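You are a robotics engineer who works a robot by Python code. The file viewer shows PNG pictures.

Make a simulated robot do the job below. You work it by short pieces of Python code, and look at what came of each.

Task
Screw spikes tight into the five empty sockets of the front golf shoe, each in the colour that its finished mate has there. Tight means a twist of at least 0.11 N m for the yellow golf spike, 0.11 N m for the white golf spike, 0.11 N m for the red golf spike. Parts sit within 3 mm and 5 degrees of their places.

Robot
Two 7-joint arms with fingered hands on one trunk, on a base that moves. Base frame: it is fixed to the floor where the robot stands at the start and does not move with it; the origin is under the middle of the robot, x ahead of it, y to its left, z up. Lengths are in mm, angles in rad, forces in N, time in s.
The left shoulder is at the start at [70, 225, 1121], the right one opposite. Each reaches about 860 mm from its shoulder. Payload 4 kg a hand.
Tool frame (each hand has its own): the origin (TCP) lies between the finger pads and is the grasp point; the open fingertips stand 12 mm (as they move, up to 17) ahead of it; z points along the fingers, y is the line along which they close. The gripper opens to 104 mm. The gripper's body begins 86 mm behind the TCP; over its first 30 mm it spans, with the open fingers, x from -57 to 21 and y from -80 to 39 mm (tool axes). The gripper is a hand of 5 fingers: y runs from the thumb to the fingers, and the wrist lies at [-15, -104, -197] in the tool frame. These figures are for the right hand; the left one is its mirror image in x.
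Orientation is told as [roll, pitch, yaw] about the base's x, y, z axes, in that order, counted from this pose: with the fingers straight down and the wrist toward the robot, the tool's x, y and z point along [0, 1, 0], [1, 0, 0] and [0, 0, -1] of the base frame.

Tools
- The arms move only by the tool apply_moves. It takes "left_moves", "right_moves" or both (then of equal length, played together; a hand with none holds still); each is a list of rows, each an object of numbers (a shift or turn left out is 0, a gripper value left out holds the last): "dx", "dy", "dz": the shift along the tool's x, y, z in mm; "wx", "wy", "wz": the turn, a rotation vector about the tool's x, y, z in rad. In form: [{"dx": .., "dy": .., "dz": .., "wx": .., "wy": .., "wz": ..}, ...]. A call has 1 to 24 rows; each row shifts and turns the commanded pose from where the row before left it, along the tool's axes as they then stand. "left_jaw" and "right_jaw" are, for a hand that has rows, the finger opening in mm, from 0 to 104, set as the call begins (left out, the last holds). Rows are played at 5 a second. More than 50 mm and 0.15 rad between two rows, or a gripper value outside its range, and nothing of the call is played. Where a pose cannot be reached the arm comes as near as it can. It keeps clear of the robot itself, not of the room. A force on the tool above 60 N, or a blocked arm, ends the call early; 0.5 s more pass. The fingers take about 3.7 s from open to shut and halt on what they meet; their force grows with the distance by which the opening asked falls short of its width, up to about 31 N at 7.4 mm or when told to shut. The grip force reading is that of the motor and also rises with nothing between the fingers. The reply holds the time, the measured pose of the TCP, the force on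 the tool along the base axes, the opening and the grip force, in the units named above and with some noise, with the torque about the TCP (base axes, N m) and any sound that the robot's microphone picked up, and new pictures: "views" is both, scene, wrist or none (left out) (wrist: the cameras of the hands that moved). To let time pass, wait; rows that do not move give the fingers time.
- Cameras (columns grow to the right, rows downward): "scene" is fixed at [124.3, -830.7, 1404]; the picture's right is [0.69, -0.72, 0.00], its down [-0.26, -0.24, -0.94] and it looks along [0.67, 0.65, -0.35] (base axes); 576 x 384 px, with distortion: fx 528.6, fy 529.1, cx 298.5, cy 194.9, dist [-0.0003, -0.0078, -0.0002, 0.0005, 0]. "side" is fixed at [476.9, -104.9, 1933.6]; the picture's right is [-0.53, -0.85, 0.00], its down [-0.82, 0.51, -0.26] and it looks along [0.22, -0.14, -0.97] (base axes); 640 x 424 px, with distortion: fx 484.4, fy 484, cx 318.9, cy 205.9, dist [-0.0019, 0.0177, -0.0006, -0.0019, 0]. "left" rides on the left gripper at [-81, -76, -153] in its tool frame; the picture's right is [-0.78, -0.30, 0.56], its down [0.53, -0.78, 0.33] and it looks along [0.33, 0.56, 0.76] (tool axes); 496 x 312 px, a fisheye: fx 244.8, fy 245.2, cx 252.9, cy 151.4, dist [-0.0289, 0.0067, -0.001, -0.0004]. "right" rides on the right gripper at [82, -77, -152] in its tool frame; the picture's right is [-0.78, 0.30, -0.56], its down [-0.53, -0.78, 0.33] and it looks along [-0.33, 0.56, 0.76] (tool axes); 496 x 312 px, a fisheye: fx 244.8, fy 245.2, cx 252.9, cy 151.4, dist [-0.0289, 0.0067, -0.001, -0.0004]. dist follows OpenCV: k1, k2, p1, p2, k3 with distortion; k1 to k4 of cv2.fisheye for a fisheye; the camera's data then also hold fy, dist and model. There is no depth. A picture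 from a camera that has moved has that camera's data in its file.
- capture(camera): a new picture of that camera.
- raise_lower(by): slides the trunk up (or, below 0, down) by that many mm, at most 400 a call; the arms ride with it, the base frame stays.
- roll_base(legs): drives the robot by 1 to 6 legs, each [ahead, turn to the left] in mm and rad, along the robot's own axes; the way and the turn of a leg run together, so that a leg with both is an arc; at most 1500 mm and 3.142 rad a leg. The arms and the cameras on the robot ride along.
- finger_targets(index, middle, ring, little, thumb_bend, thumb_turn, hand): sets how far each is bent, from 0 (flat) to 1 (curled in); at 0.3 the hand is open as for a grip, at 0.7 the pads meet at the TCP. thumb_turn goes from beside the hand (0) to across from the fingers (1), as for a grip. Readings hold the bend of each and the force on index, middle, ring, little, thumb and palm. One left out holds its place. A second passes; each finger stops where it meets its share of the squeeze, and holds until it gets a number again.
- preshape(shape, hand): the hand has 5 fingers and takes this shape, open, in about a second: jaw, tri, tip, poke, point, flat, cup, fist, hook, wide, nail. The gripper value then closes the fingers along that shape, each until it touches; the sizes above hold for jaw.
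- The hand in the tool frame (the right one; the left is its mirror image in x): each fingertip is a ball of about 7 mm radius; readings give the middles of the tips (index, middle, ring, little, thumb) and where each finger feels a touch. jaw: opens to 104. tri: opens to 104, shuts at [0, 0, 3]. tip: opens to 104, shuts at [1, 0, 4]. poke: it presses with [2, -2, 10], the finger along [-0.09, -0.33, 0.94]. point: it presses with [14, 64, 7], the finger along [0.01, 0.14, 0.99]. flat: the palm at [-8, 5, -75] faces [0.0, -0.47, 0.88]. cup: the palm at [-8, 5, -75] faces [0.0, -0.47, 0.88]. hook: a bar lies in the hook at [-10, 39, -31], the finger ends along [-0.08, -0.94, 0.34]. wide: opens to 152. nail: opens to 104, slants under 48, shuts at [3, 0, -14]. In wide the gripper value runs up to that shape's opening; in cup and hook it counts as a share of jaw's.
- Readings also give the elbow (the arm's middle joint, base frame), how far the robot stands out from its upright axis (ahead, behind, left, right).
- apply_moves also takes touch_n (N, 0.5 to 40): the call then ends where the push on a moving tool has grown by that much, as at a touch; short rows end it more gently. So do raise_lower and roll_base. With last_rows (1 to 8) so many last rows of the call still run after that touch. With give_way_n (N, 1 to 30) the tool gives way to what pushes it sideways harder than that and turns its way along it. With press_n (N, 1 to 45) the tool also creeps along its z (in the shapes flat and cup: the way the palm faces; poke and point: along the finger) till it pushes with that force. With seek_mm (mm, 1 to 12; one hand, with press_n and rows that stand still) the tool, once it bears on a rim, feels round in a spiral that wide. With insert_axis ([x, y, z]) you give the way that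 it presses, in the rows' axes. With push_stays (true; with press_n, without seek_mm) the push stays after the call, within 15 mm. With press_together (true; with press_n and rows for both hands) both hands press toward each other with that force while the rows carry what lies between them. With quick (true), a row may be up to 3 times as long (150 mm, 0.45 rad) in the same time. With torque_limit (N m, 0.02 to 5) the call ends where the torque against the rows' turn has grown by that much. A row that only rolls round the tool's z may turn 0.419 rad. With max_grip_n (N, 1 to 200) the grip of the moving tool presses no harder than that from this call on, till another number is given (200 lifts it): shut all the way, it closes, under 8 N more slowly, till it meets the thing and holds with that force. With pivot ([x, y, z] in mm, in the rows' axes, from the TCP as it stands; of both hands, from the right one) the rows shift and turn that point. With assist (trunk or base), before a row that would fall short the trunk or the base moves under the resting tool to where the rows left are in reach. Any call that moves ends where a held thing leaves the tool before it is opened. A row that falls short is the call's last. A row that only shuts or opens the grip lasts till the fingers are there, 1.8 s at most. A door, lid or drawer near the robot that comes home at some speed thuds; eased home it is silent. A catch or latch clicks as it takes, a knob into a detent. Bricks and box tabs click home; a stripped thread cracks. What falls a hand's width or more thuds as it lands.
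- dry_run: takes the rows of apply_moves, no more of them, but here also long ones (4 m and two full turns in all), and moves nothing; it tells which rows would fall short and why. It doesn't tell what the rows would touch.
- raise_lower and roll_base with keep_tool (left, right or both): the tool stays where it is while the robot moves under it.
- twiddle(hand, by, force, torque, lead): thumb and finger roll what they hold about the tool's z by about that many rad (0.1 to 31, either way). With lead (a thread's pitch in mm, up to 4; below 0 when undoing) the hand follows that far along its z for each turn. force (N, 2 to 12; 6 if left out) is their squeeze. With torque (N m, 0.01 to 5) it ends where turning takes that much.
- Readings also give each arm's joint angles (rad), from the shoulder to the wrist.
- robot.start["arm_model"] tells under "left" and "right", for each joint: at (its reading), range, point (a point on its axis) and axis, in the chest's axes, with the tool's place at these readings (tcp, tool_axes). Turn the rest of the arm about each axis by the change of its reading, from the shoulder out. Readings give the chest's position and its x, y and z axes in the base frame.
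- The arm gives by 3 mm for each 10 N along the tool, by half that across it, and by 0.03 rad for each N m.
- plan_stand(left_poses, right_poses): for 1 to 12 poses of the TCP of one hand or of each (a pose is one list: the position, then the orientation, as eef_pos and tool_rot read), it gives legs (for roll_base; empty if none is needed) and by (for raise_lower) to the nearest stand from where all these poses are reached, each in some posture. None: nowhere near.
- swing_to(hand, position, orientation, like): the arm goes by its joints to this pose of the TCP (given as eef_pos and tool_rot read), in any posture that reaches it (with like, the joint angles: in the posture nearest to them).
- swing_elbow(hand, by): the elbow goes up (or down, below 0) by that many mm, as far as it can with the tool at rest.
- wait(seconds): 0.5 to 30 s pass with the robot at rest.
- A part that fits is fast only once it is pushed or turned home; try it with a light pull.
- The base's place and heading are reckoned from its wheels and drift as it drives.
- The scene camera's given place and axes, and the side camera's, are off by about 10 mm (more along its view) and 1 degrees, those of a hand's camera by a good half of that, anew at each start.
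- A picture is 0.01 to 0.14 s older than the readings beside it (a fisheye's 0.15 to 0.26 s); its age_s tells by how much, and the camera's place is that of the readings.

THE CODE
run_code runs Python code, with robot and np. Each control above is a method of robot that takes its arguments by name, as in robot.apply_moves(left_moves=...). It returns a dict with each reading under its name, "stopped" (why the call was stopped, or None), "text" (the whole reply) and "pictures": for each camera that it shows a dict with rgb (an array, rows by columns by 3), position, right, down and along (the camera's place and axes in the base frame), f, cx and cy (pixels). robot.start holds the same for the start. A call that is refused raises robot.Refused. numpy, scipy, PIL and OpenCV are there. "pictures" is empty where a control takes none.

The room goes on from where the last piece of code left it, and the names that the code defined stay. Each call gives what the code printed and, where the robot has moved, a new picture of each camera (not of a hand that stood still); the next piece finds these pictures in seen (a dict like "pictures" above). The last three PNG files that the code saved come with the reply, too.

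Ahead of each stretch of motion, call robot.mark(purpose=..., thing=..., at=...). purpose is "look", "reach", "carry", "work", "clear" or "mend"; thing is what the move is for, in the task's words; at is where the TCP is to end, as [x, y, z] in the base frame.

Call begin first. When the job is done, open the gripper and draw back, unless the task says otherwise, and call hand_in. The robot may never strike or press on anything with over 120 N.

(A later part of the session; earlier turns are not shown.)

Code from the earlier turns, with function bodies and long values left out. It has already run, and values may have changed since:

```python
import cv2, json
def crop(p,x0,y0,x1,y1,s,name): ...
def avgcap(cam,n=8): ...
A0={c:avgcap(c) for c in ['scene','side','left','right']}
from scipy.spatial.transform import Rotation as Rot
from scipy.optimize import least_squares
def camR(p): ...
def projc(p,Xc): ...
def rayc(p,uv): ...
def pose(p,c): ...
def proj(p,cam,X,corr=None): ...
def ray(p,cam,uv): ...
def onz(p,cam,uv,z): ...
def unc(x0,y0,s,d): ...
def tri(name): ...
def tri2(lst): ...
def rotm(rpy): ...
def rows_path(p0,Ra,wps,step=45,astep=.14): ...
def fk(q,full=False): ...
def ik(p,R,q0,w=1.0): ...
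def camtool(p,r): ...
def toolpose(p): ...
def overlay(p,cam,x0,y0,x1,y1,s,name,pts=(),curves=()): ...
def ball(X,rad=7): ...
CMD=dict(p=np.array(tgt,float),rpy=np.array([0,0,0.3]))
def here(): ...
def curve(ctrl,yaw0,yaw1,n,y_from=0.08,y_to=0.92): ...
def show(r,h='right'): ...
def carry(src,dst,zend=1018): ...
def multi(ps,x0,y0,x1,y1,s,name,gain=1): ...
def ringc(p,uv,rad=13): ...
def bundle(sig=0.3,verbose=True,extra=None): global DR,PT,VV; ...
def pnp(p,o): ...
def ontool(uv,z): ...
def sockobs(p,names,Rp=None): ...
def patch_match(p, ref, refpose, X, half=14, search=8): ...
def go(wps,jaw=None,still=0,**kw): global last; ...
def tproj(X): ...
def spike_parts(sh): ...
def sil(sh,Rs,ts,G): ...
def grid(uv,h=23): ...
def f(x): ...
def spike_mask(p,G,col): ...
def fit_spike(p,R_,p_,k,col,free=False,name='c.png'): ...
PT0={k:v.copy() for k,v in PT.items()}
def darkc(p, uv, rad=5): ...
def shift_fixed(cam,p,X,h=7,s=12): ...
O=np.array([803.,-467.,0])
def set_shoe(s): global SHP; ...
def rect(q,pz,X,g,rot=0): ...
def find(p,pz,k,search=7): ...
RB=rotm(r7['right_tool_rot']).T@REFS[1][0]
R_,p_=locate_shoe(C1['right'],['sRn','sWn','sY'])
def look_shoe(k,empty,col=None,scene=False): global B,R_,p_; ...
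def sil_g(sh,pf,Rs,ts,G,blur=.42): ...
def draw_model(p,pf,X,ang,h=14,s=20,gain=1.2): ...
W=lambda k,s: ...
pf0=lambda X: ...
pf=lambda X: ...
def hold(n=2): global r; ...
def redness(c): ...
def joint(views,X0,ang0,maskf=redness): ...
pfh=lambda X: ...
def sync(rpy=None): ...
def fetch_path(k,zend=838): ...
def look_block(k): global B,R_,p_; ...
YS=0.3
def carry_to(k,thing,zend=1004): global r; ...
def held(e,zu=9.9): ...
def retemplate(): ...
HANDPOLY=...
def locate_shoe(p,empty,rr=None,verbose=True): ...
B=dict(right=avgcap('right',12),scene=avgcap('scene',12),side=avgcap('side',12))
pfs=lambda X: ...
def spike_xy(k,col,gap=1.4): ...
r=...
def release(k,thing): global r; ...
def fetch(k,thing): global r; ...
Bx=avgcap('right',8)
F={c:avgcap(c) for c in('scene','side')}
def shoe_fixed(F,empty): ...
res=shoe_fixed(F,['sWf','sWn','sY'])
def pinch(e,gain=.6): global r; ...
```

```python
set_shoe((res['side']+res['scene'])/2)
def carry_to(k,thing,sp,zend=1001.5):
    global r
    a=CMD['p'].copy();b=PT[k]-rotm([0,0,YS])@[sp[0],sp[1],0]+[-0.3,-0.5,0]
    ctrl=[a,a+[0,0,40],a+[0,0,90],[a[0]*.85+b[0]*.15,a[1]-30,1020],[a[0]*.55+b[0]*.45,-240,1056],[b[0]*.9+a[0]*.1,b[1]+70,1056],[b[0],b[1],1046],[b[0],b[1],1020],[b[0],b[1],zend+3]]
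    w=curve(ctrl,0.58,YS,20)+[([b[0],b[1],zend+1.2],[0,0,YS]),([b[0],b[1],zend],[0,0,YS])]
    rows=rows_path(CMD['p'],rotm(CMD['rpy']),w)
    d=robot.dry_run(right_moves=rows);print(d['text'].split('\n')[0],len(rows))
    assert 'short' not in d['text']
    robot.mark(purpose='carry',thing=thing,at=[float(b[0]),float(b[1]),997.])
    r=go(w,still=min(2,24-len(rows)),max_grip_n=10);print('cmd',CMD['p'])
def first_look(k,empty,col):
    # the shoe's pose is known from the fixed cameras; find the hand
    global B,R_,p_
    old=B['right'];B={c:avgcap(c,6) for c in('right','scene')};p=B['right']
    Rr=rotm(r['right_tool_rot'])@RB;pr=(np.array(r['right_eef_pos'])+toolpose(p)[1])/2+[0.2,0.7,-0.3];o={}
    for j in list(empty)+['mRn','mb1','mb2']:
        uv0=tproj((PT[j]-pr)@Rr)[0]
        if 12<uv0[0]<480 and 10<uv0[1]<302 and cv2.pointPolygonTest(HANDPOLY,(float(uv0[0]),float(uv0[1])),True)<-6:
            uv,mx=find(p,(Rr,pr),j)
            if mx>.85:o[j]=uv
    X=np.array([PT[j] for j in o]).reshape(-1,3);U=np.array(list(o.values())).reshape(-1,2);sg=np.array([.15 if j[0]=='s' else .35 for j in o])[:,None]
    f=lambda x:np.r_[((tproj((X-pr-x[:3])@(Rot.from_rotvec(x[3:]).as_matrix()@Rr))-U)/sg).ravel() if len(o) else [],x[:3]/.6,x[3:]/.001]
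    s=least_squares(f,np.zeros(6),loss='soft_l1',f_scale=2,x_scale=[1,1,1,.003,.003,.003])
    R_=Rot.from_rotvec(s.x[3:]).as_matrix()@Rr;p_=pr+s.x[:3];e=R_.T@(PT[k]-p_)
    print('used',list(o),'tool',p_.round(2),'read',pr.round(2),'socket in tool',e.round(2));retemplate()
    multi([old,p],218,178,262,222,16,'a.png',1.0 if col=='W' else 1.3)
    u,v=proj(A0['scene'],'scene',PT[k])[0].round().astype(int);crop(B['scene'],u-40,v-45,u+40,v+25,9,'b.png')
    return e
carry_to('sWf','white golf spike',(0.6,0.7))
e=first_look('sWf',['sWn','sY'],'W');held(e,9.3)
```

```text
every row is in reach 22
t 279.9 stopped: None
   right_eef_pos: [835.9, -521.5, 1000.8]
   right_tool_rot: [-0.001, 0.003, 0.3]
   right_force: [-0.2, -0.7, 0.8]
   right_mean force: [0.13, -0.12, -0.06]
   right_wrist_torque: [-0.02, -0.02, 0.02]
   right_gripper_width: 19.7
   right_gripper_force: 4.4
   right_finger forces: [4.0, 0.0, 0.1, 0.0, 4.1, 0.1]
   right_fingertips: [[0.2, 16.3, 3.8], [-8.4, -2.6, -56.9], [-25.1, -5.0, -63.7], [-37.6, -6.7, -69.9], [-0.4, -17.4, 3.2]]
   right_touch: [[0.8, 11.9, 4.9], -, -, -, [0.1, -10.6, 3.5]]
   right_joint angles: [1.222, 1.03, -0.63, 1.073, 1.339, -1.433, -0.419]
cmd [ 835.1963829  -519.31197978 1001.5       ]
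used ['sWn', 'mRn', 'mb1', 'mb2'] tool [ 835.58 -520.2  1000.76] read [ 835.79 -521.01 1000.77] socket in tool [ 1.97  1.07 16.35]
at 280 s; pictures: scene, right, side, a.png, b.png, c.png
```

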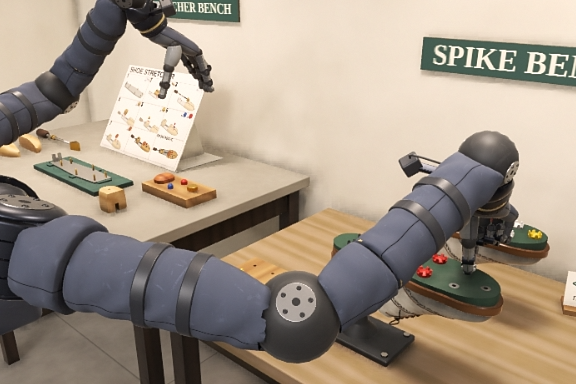

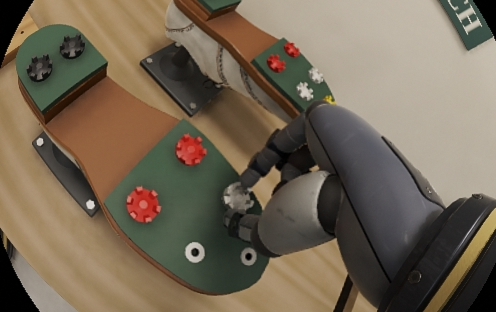

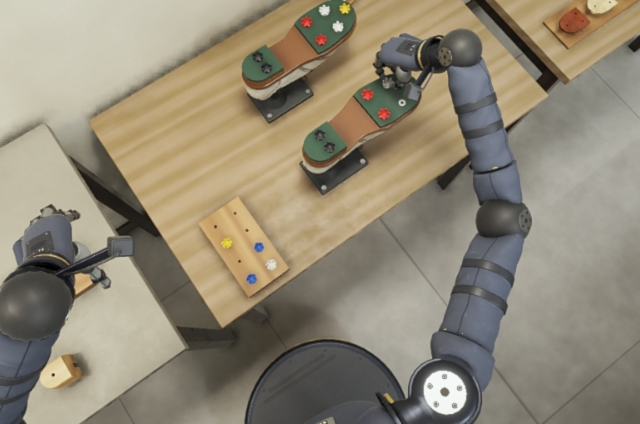

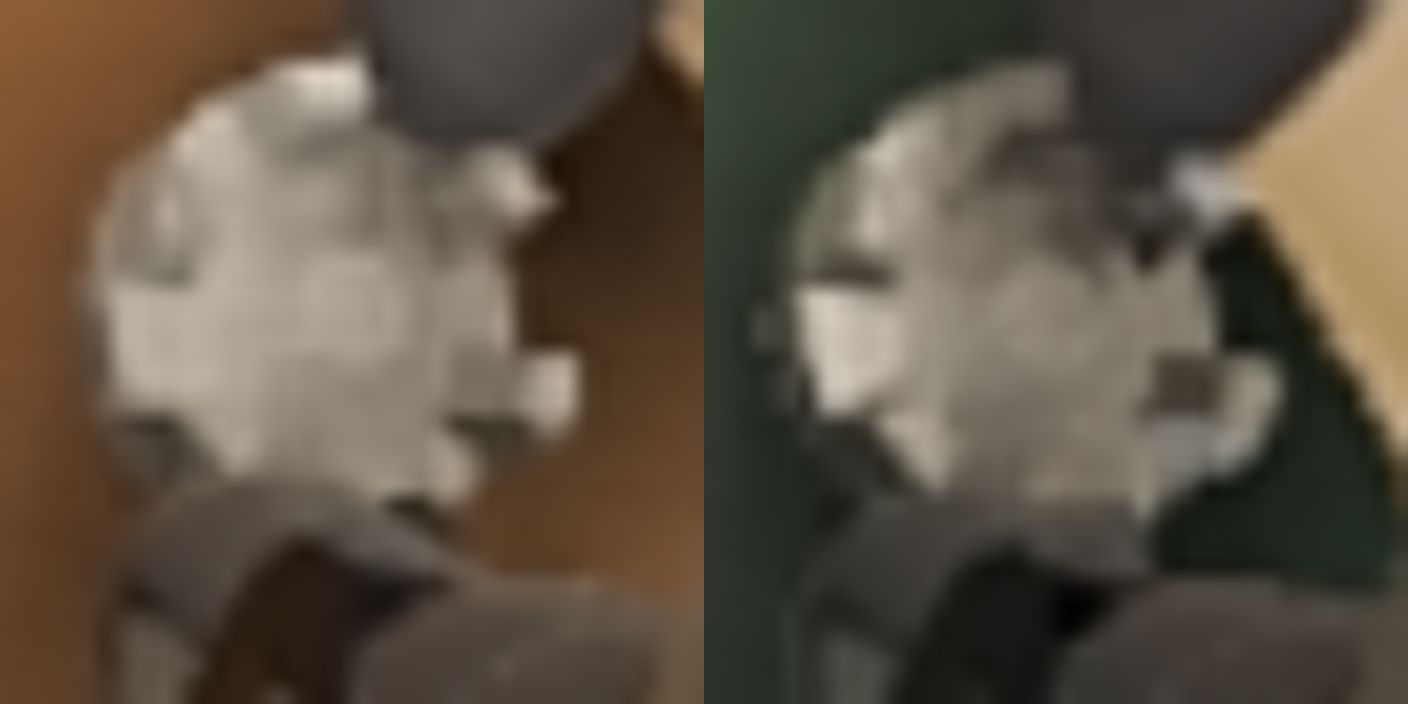

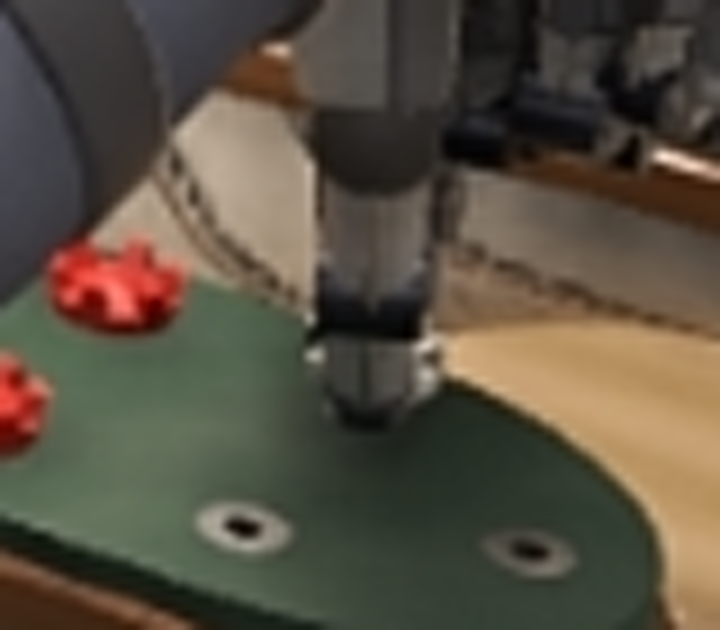

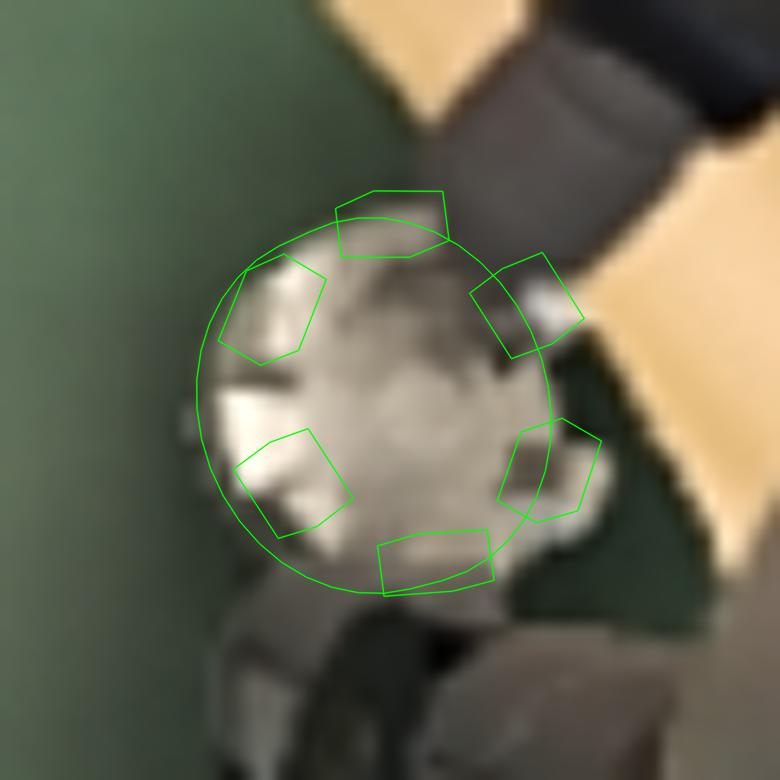

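```python
r=robot.apply_moves(right_moves=[dict(dx=1.2,dy=0.4),{}]+[dict(dz=0.6)]*10,touch_n=2); show(r)
e=look_shoe('sWf',['sWn','sY'],scene=True);held(e,8.6)
```

```text
t 282.2 stopped: stopped in row 9 (right hand): the force on the tool changed by as much as was asked; the commanded pose now lies on the row's line, as far along as the tool got
   right_eef_pos: [834.4, -519.0, 999.4]
   right_tool_rot: [-0.001, 0.003, 0.3]
   right_force: [0.6, -0.9, 1.5]
   right_wrist_torque: [0.0, 0.0, 0.04]
   right_gripper_width: 19.3
   right_gripper_force: 4.6
   right_finger forces: [4.0, 0.1, 0.0, 0.0, 4.2, 0.1]
   right_fingertips: [[-0.3, 17.8, 3.3], [-8.4, -2.6, -56.9], [-25.3, -5.0, -63.2], [-37.1, -6.6, -69.2], [0.2, -15.5, 2.2]]
   right_touch: [[1.1, 12.4, 3.6], -, -, -, [0.3, -10.4, 3.4]]
   right_joint angles: [1.211, 1.033, -0.627, 1.087, 1.34, -1.428, -0.41]
   stopped in row 9 (right hand): the force on the tool changed by as much as was asked; the commanded pose now lies on the row's line, as far along as the tool got
used ['sWn', 'hf', 'hn', 'fcn', 'fcf', 'hcf', 'hcn', 'mRn', 'mb1', 'mb2'] rms 1.36 tool [ 834.47 -518.08  998.6 ] read [ 834.36 -518.57  998.92] shoe [ 5.286 -2.786  0.025]
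socket in tool [-0.22  1.05 14.2 ]
at 282 s; pictures: scene, side, a.png, b.png, c.png
```

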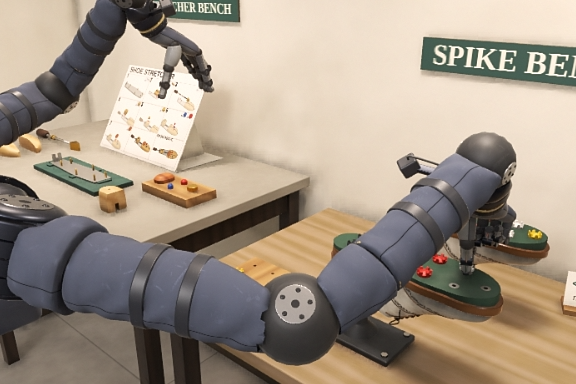

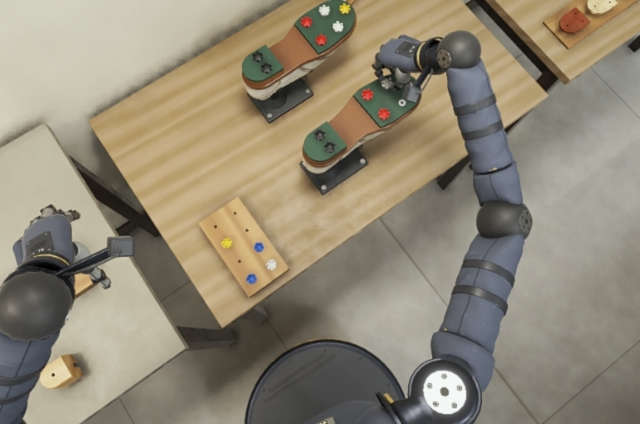

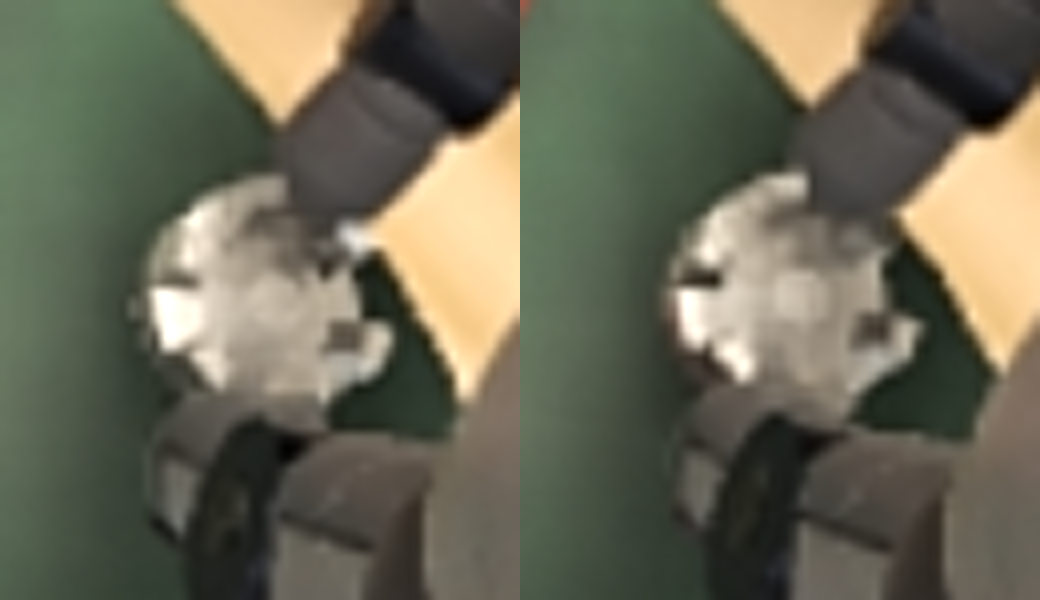

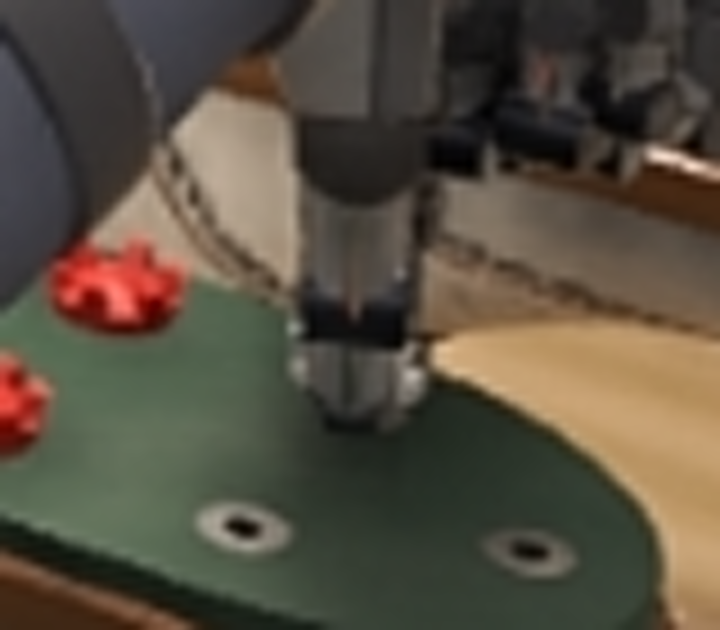

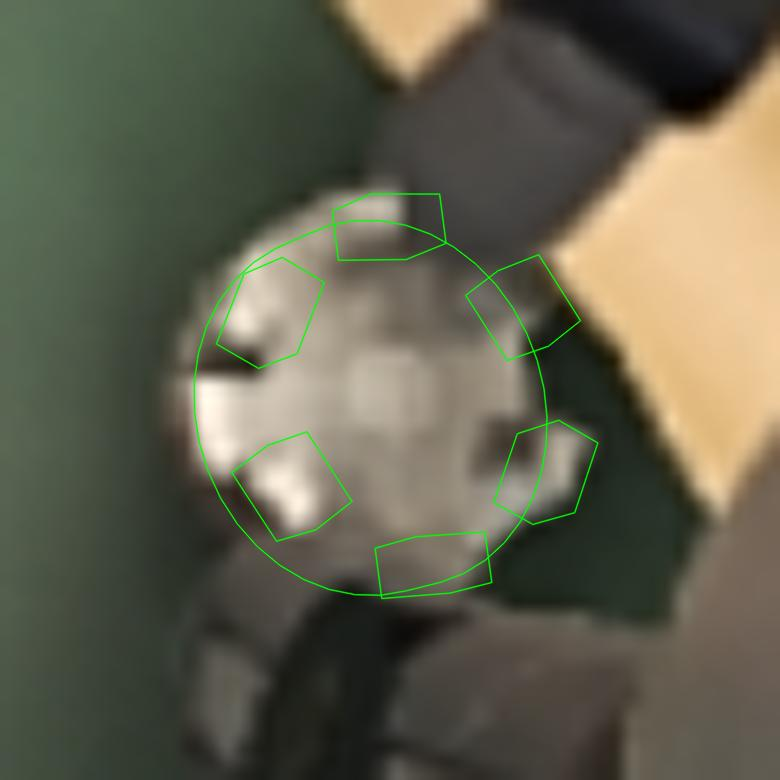

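```python
r=robot.apply_moves(right_moves=[dict(dz=-1.3),dict(dx=-1.2),{}]+[dict(dz=0.6)]*9,touch_n=3); show(r)
e=look_shoe('sWf',['sWn','sY'],scene=True);held(e,8.6)
```

```text
t 285.1 stopped: None
   right_eef_pos: [835.1, -519.9, 995.0]
   right_tool_rot: [-0.001, 0.002, 0.3]
   right_force: [2.2, -1.5, 2.2]
   right_wrist_torque: [0.0, -0.03, -0.04]
   right_gripper_width: 18.8
   right_gripper_force: 10.0
   right_finger forces: [8.3, 0.1, 0.0, 0.0, 6.9, 0.1]
   right_fingertips: [[-0.6, 16.7, 4.1], [-7.7, -1.9, -58.8], [-24.8, -4.6, -65.1], [-36.6, -6.5, -70.2], [0.2, -15.5, 2.2]]
   right_touch: [[0.6, 11.7, 4.1], -, -, -, [-1.0, -10.4, 3.3]]
   right_joint angles: [1.204, 1.033, -0.625, 1.086, 1.34, -1.421, -0.414]
used ['sWn', 'hf', 'hn', 'fcn', 'fcf', 'hcf', 'hcn', 'mRn', 'mb1', 'mb2'] rms 1.20 tool [ 835.3  -518.75  996.  ] read [ 834.83 -519.1   994.59] shoe [ 5.257 -2.626  0.024]
socket in tool [ 0.82  0.41 11.59]
at 285 s; pictures: scene, side, a.png, b.png, c.png
```

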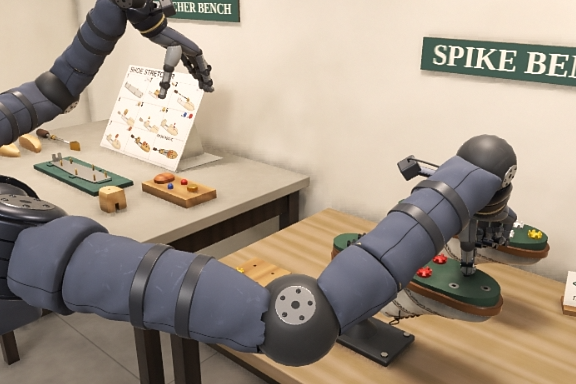

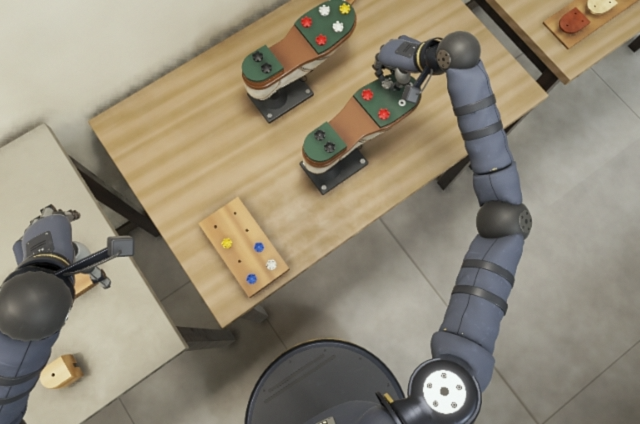

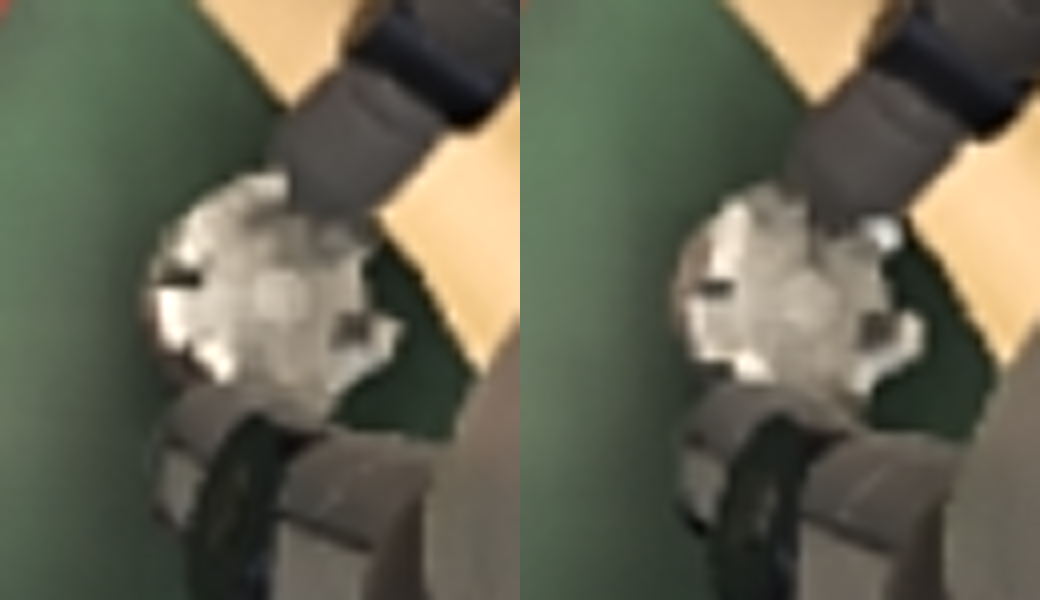

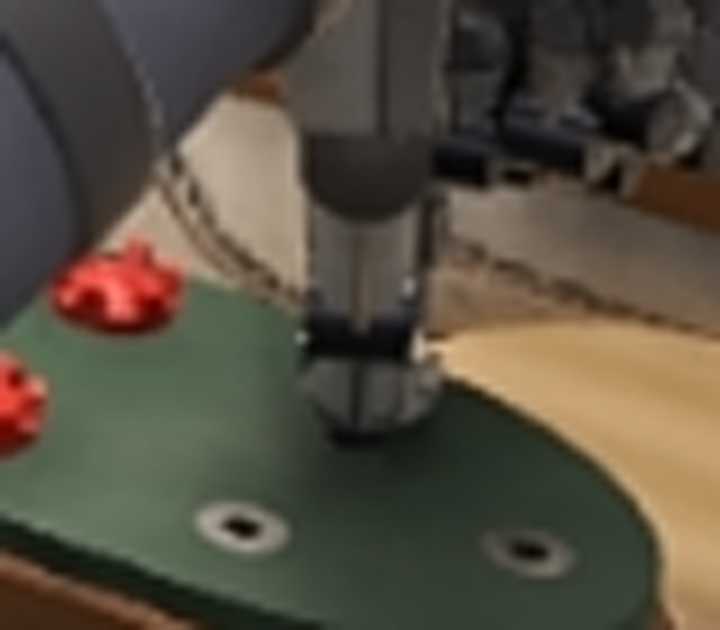

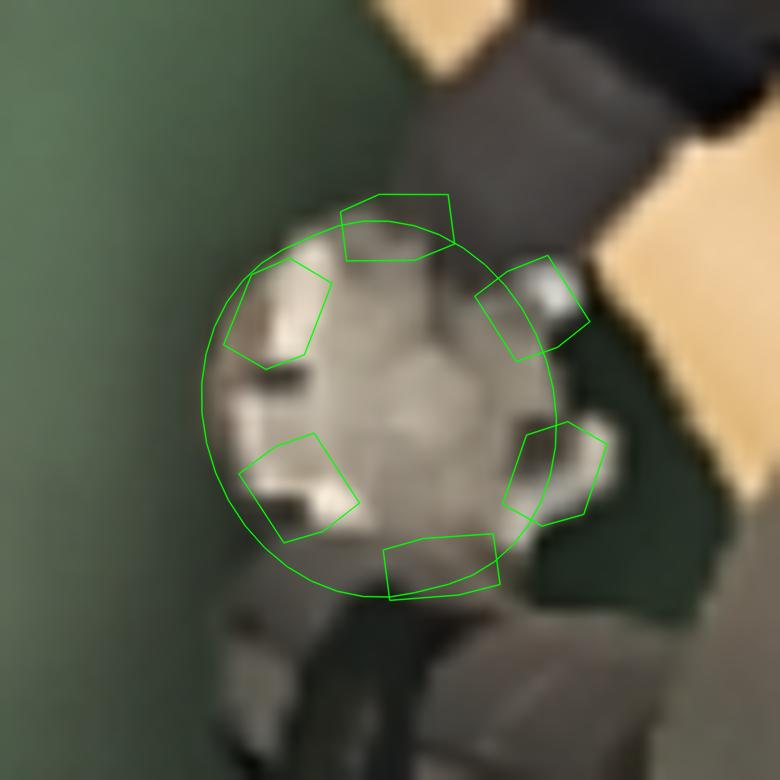

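```python
robot.mark(purpose='work',thing='white golf spike',at=[float(PT['sWf'][0]),float(PT['sWf'][1]),994.5])
r=robot.twiddle(hand='right',by=16,force=4,lead=0.7); show(r)
e=look_shoe('sWf',['sWn','sY'],'W',scene=True)
```

```text
t 319.2 stopped: it turns too hard, or the strokes slip, at about 0.06 N m
   right_eef_pos: [834.9, -519.6, 995.2]
   right_tool_rot: [-0.001, 0.003, 0.3]
   right_force: [0.8, -0.5, 0.3]
   right_wrist_torque: [-0.01, 0.01, 0.0]
   right_gripper_width: 28.8
   right_gripper_force: 0.1
   right_finger forces: [0.4, 0.0, 0.0, 0.0, 0.0, 0.1]
   right_fingertips: [[0.6, 21.2, 3.5], [-8.2, -2.6, -50.5], [-24.5, -4.9, -58.7], [-36.5, -6.4, -65.2], [0.7, -20.6, 3.4]]
   right_touch: [[3.0, 23.2, 12.2], -, -, -, -]
   right_joint angles: [1.197, 1.035, -0.625, 1.087, 1.344, -1.417, -0.415]
   fingers rolled: 12.723
   strokes: 17
   stopped: it turns too hard, or the strokes slip, at about 0.06 N m
used ['sWn', 'hf', 'hn', 'fcn', 'fcf', 'hcf', 'hcn', 'mRn', 'mb1', 'mb2'] rms 1.71 tool [ 834.33 -518.97  993.84] read [ 834.63 -519.34  994.73] shoe [ 4.381 -2.672  0.019]
socket in tool [0.91 0.29 9.43]
sWf gap 0.82 leg angle 3.8 tilt [0. 0.] xy [ 0.1  -0.08] cost 200.8
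at 319 s; pictures: scene, right, side, a.png, b.png, c.png
```

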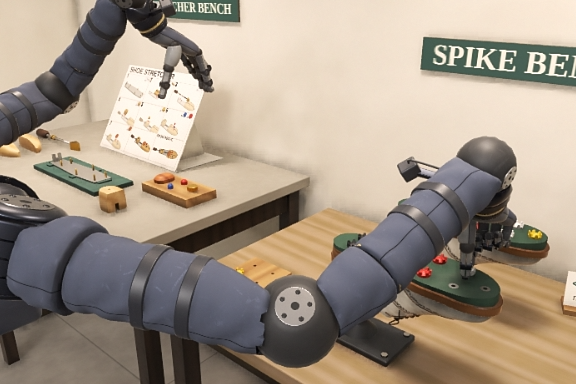

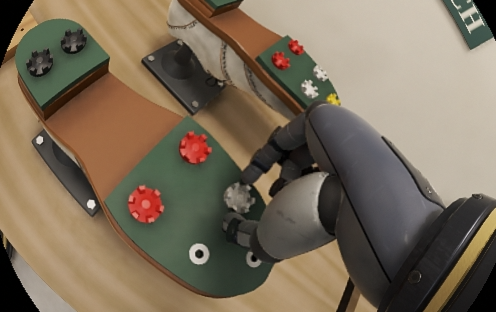

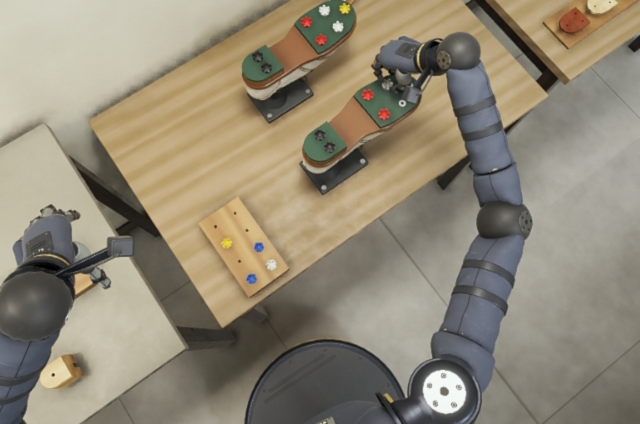

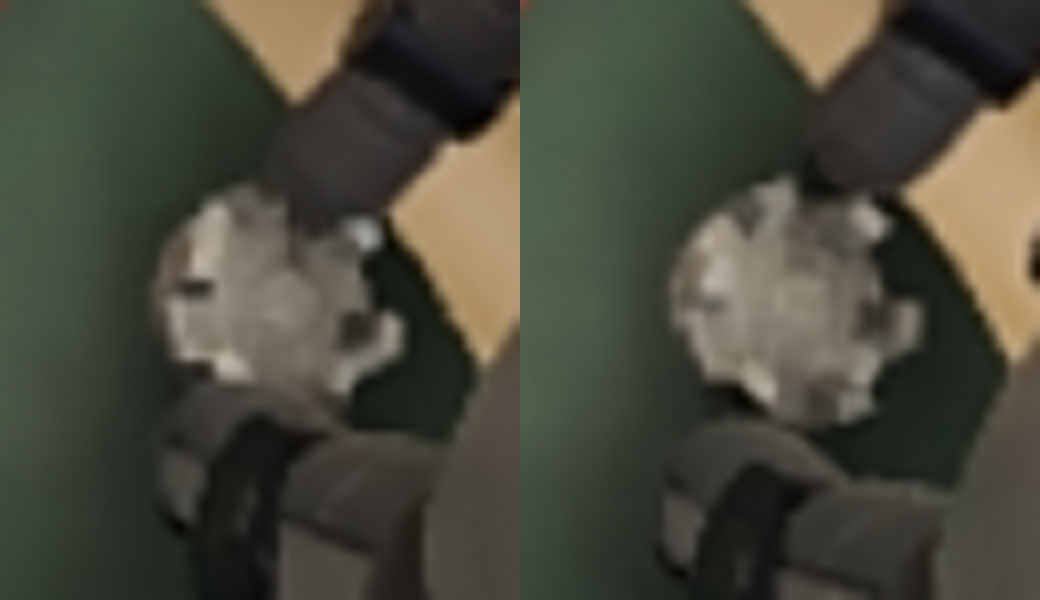

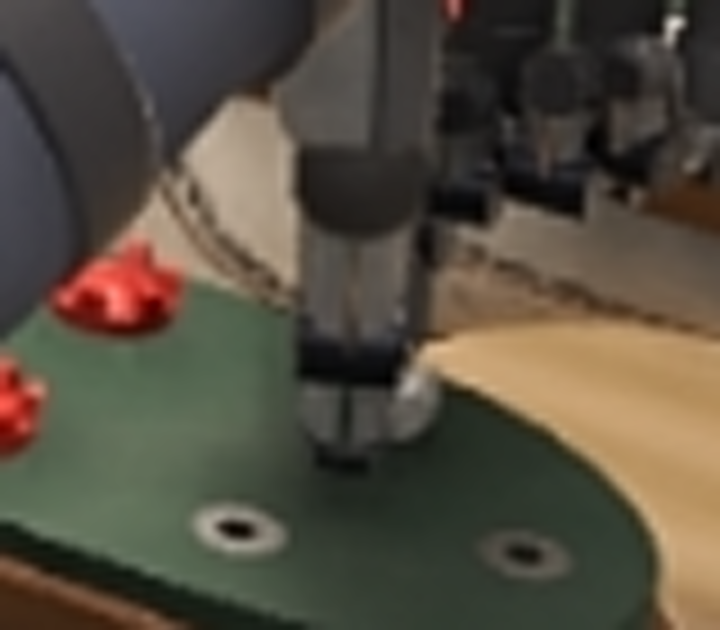

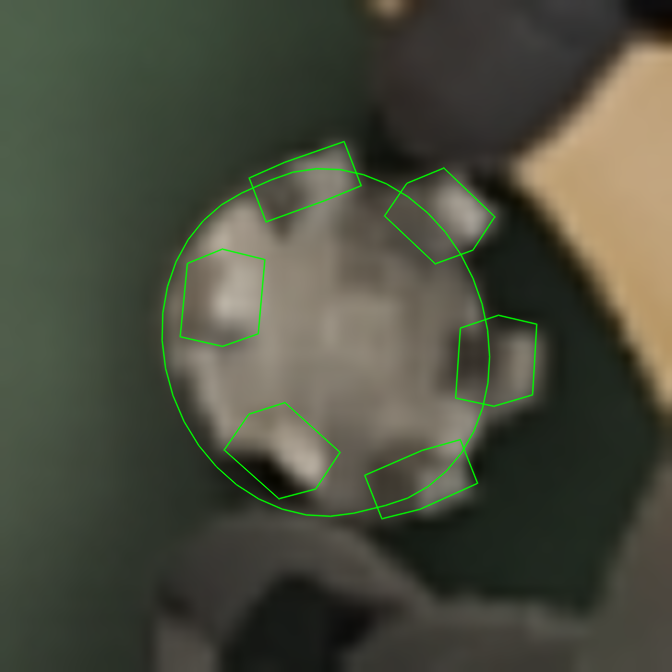

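```python
def wedge(e):
    global r
    r=robot.apply_moves(right_moves=[dict(dx=float((e[0]-.3)*.8),dy=float(e[1]*.8),dz=float(e[2]-11.2))]+[{}]*3,right_jaw=0,max_grip_n=10); print(r['right_eef_pos'],r['right_gripper_width'],r['right_finger forces'])
    r=robot.apply_moves(right_moves=[dict(dz=0.7)]*4+[{}]*2,max_grip_n=12); show(r)
wedge(e)
e=look_shoe('sWf',['sWn','sY'],scene=True)
```

```text
[835.3, -519.2, 994.9] 17.5 [8.7, 0.0, 0.0, 0.1, 8.4, 0.0]
t 322.6 stopped: None
   right_eef_pos: [833.8, -519.1, 995.4]
   right_tool_rot: [-0.003, 0.002, 0.299]
   right_force: [1.8, -0.8, 3.5]
   right_mean force: [1.82, -1.39, 3.43]
   right_wrist_torque: [-0.01, 0.02, 0.01]
   right_gripper_width: 17.1
   right_gripper_force: 11.8
   right_finger forces: [12.3, 0.0, 0.0, 0.0, 11.2, 0.0]
   right_fingertips: [[-0.2, 14.5, 4.0], [-9.3, -2.5, -58.8], [-25.2, -4.6, -65.1], [-36.9, -5.8, -70.2], [0.2, -16.3, 3.5]]
   right_touch: [[0.2, 10.9, 4.8], -, -, -, [-0.1, -11.2, 2.7]]
   right_joint angles: [1.196, 1.035, -0.623, 1.093, 1.342, -1.415, -0.41]
used ['sWn', 'hf', 'hn', 'fcn', 'fcf', 'hcf', 'hcn', 'mRn', 'mb1', 'mb2'] rms 1.43 tool [ 834.63 -518.32  994.29] read [ 834.32 -519.43  994.03] shoe [ 4.167 -2.741  0.018]
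socket in tool [ 0.37 -0.49  9.88]
at 323 s; pictures: scene, right, side, a.png, b.png
```

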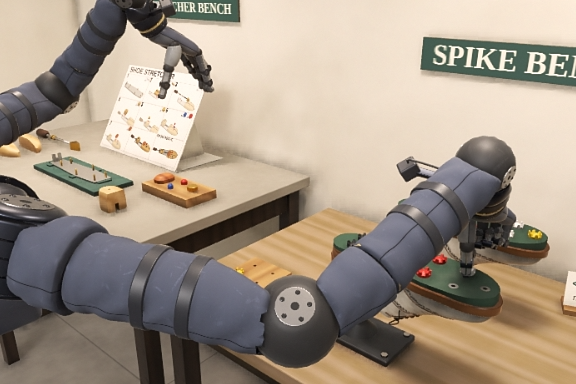

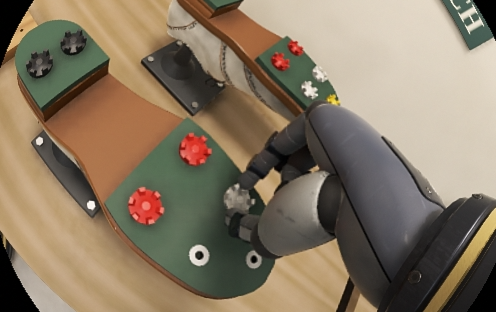

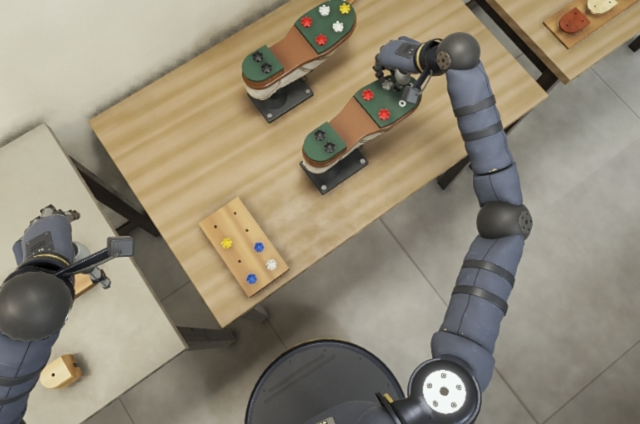

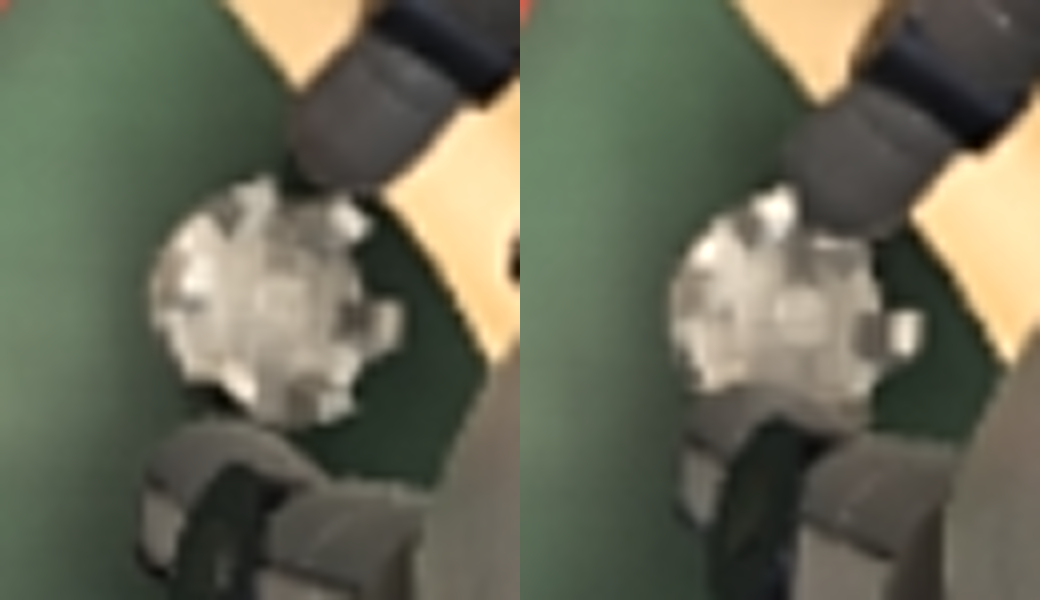

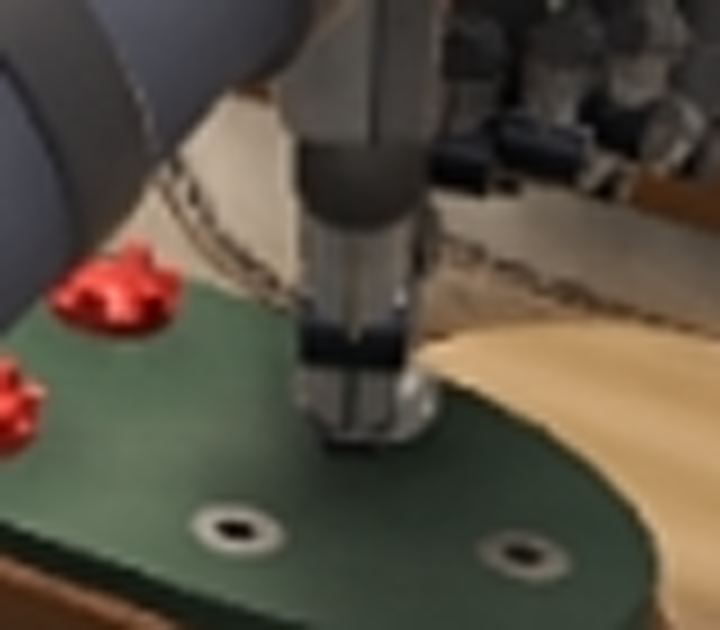

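```python
r=robot.apply_moves(right_moves=[{}]*2+[dict(wz=0.04)]*9+[{}],press_n=8,torque_limit=0.17); show(r)
hold(2)
e=look_shoe('sWf',['sWn','sY'],scene=True)
```

```text
t 325.2 stopped: None
   right_eef_pos: [836.1, -518.7, 993.5]
   right_tool_rot: [0.002, -0.007, -0.053]
   right_force: [1.7, -1.0, 7.9]
   right_wrist_torque: [-0.01, -0.02, 0.0]
   right_gripper_width: 18.0
   right_gripper_force: 12.4
   right_finger forces: [15.6, 0.1, 0.1, 0.0, 11.9, 0.1]
   right_fingertips: [[0.6, 15.6, 4.3], [-9.3, -2.5, -58.8], [-25.2, -4.6, -65.1], [-36.9, -5.8, -70.2], [0.7, -17.4, 3.6]]
   right_touch: [[1.7, 11.8, 4.4], -, -, -, [-0.3, -12.2, 3.1]]
   right_joint angles: [1.138, 1.08, -0.641, 1.267, 1.155, -1.358, 0.051]
twist [0.0, 0.01, 0.06] force [1.01, -1.33, 8.33] ['right_touch: [[0.9, 12.2, 5.4], -, -, -, [1.5, -11.8, 3.4]]']
used ['sWn', 'hcf', 'mRn', 'mb1', 'mb2'] rms 0.65 tool [ 835.12 -518.25  993.68] read [ 835.55 -518.82  993.35] shoe [ 4.249 -2.176  0.016]
socket in tool [ 0.56 -1.16  9.26]
at 326 s; pictures: scene, right, side, a.png, b.png
```

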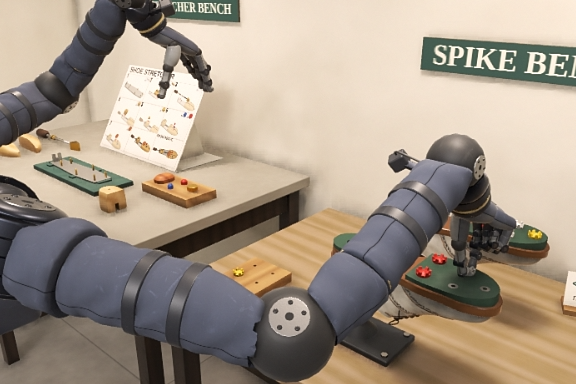

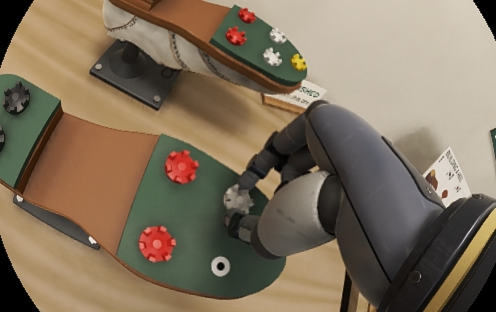

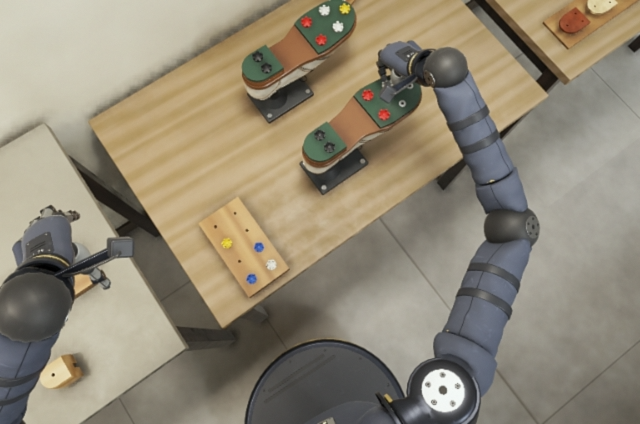

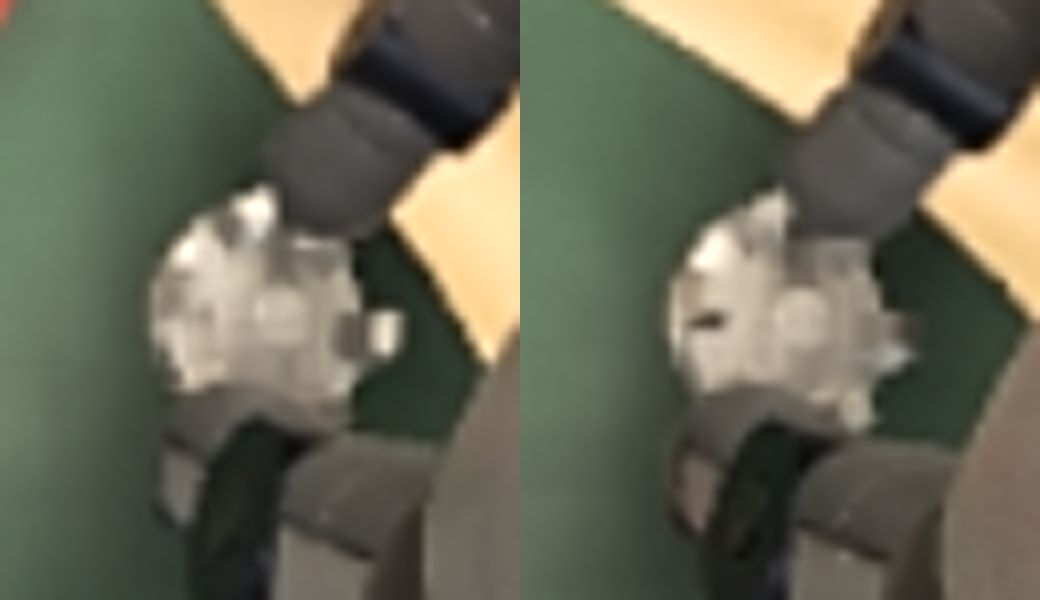

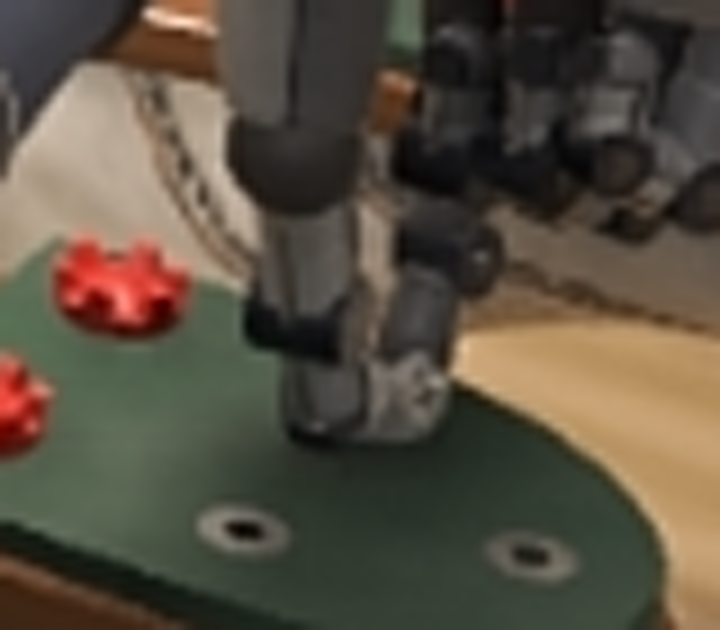

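```python
rows=[dict(wz=0.06)]*16+[{}]
print(robot.dry_run(right_moves=rows)['text'].split('\n')[0])
r=robot.apply_moves(right_moves=rows,press_n=6,torque_limit=0.13); show(r)
e=look_shoe('sWf',['sWn','sY'],scene=True)
crop(B['right'],0,0,496,312,2,'c.png')
```

```text
every row is in reach
t 330.9 stopped: stopped in row 15 (right hand): the torque grew by the amount asked; the commanded pose is now the measured one
   right_eef_pos: [835.2, -520.2, 994.4]
   right_tool_rot: [0.008, -0.002, -0.903]
   right_force: [0.4, -0.7, 1.8]
   right_wrist_torque: [-0.01, 0.04, 0.16]
   right_gripper_width: 16.7
   right_gripper_force: 11.5
   right_finger forces: [12.4, 0.0, 0.0, 0.1, 12.2, 0.1]
   right_fingertips: [[0.3, 14.4, 3.6], [-9.3, -2.5, -58.8], [-25.2, -4.6, -65.1], [-36.9, -5.8, -70.2], [-0.1, -16.3, 2.6]]
   right_touch: [[0.2, 11.2, 4.4], -, -, -, [0.0, -11.5, 4.5]]
   right_joint angles: [1.192, 0.965, -0.724, 1.363, 0.642, -1.682, 0.956]
   stopped in row 15 (right hand): the torque grew by the amount asked; the commanded pose is now the measured one
used ['mRn', 'mb2'] rms 0.74 tool [ 835.63 -518.41  994.92] read [ 835.38 -518.92  993.77] shoe [ 4.249 -2.176  0.016]
socket in tool [-0.82 -1.62 10.51]
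at 331 s; pictures: scene, right, side, a.png, b.png, c.png
```

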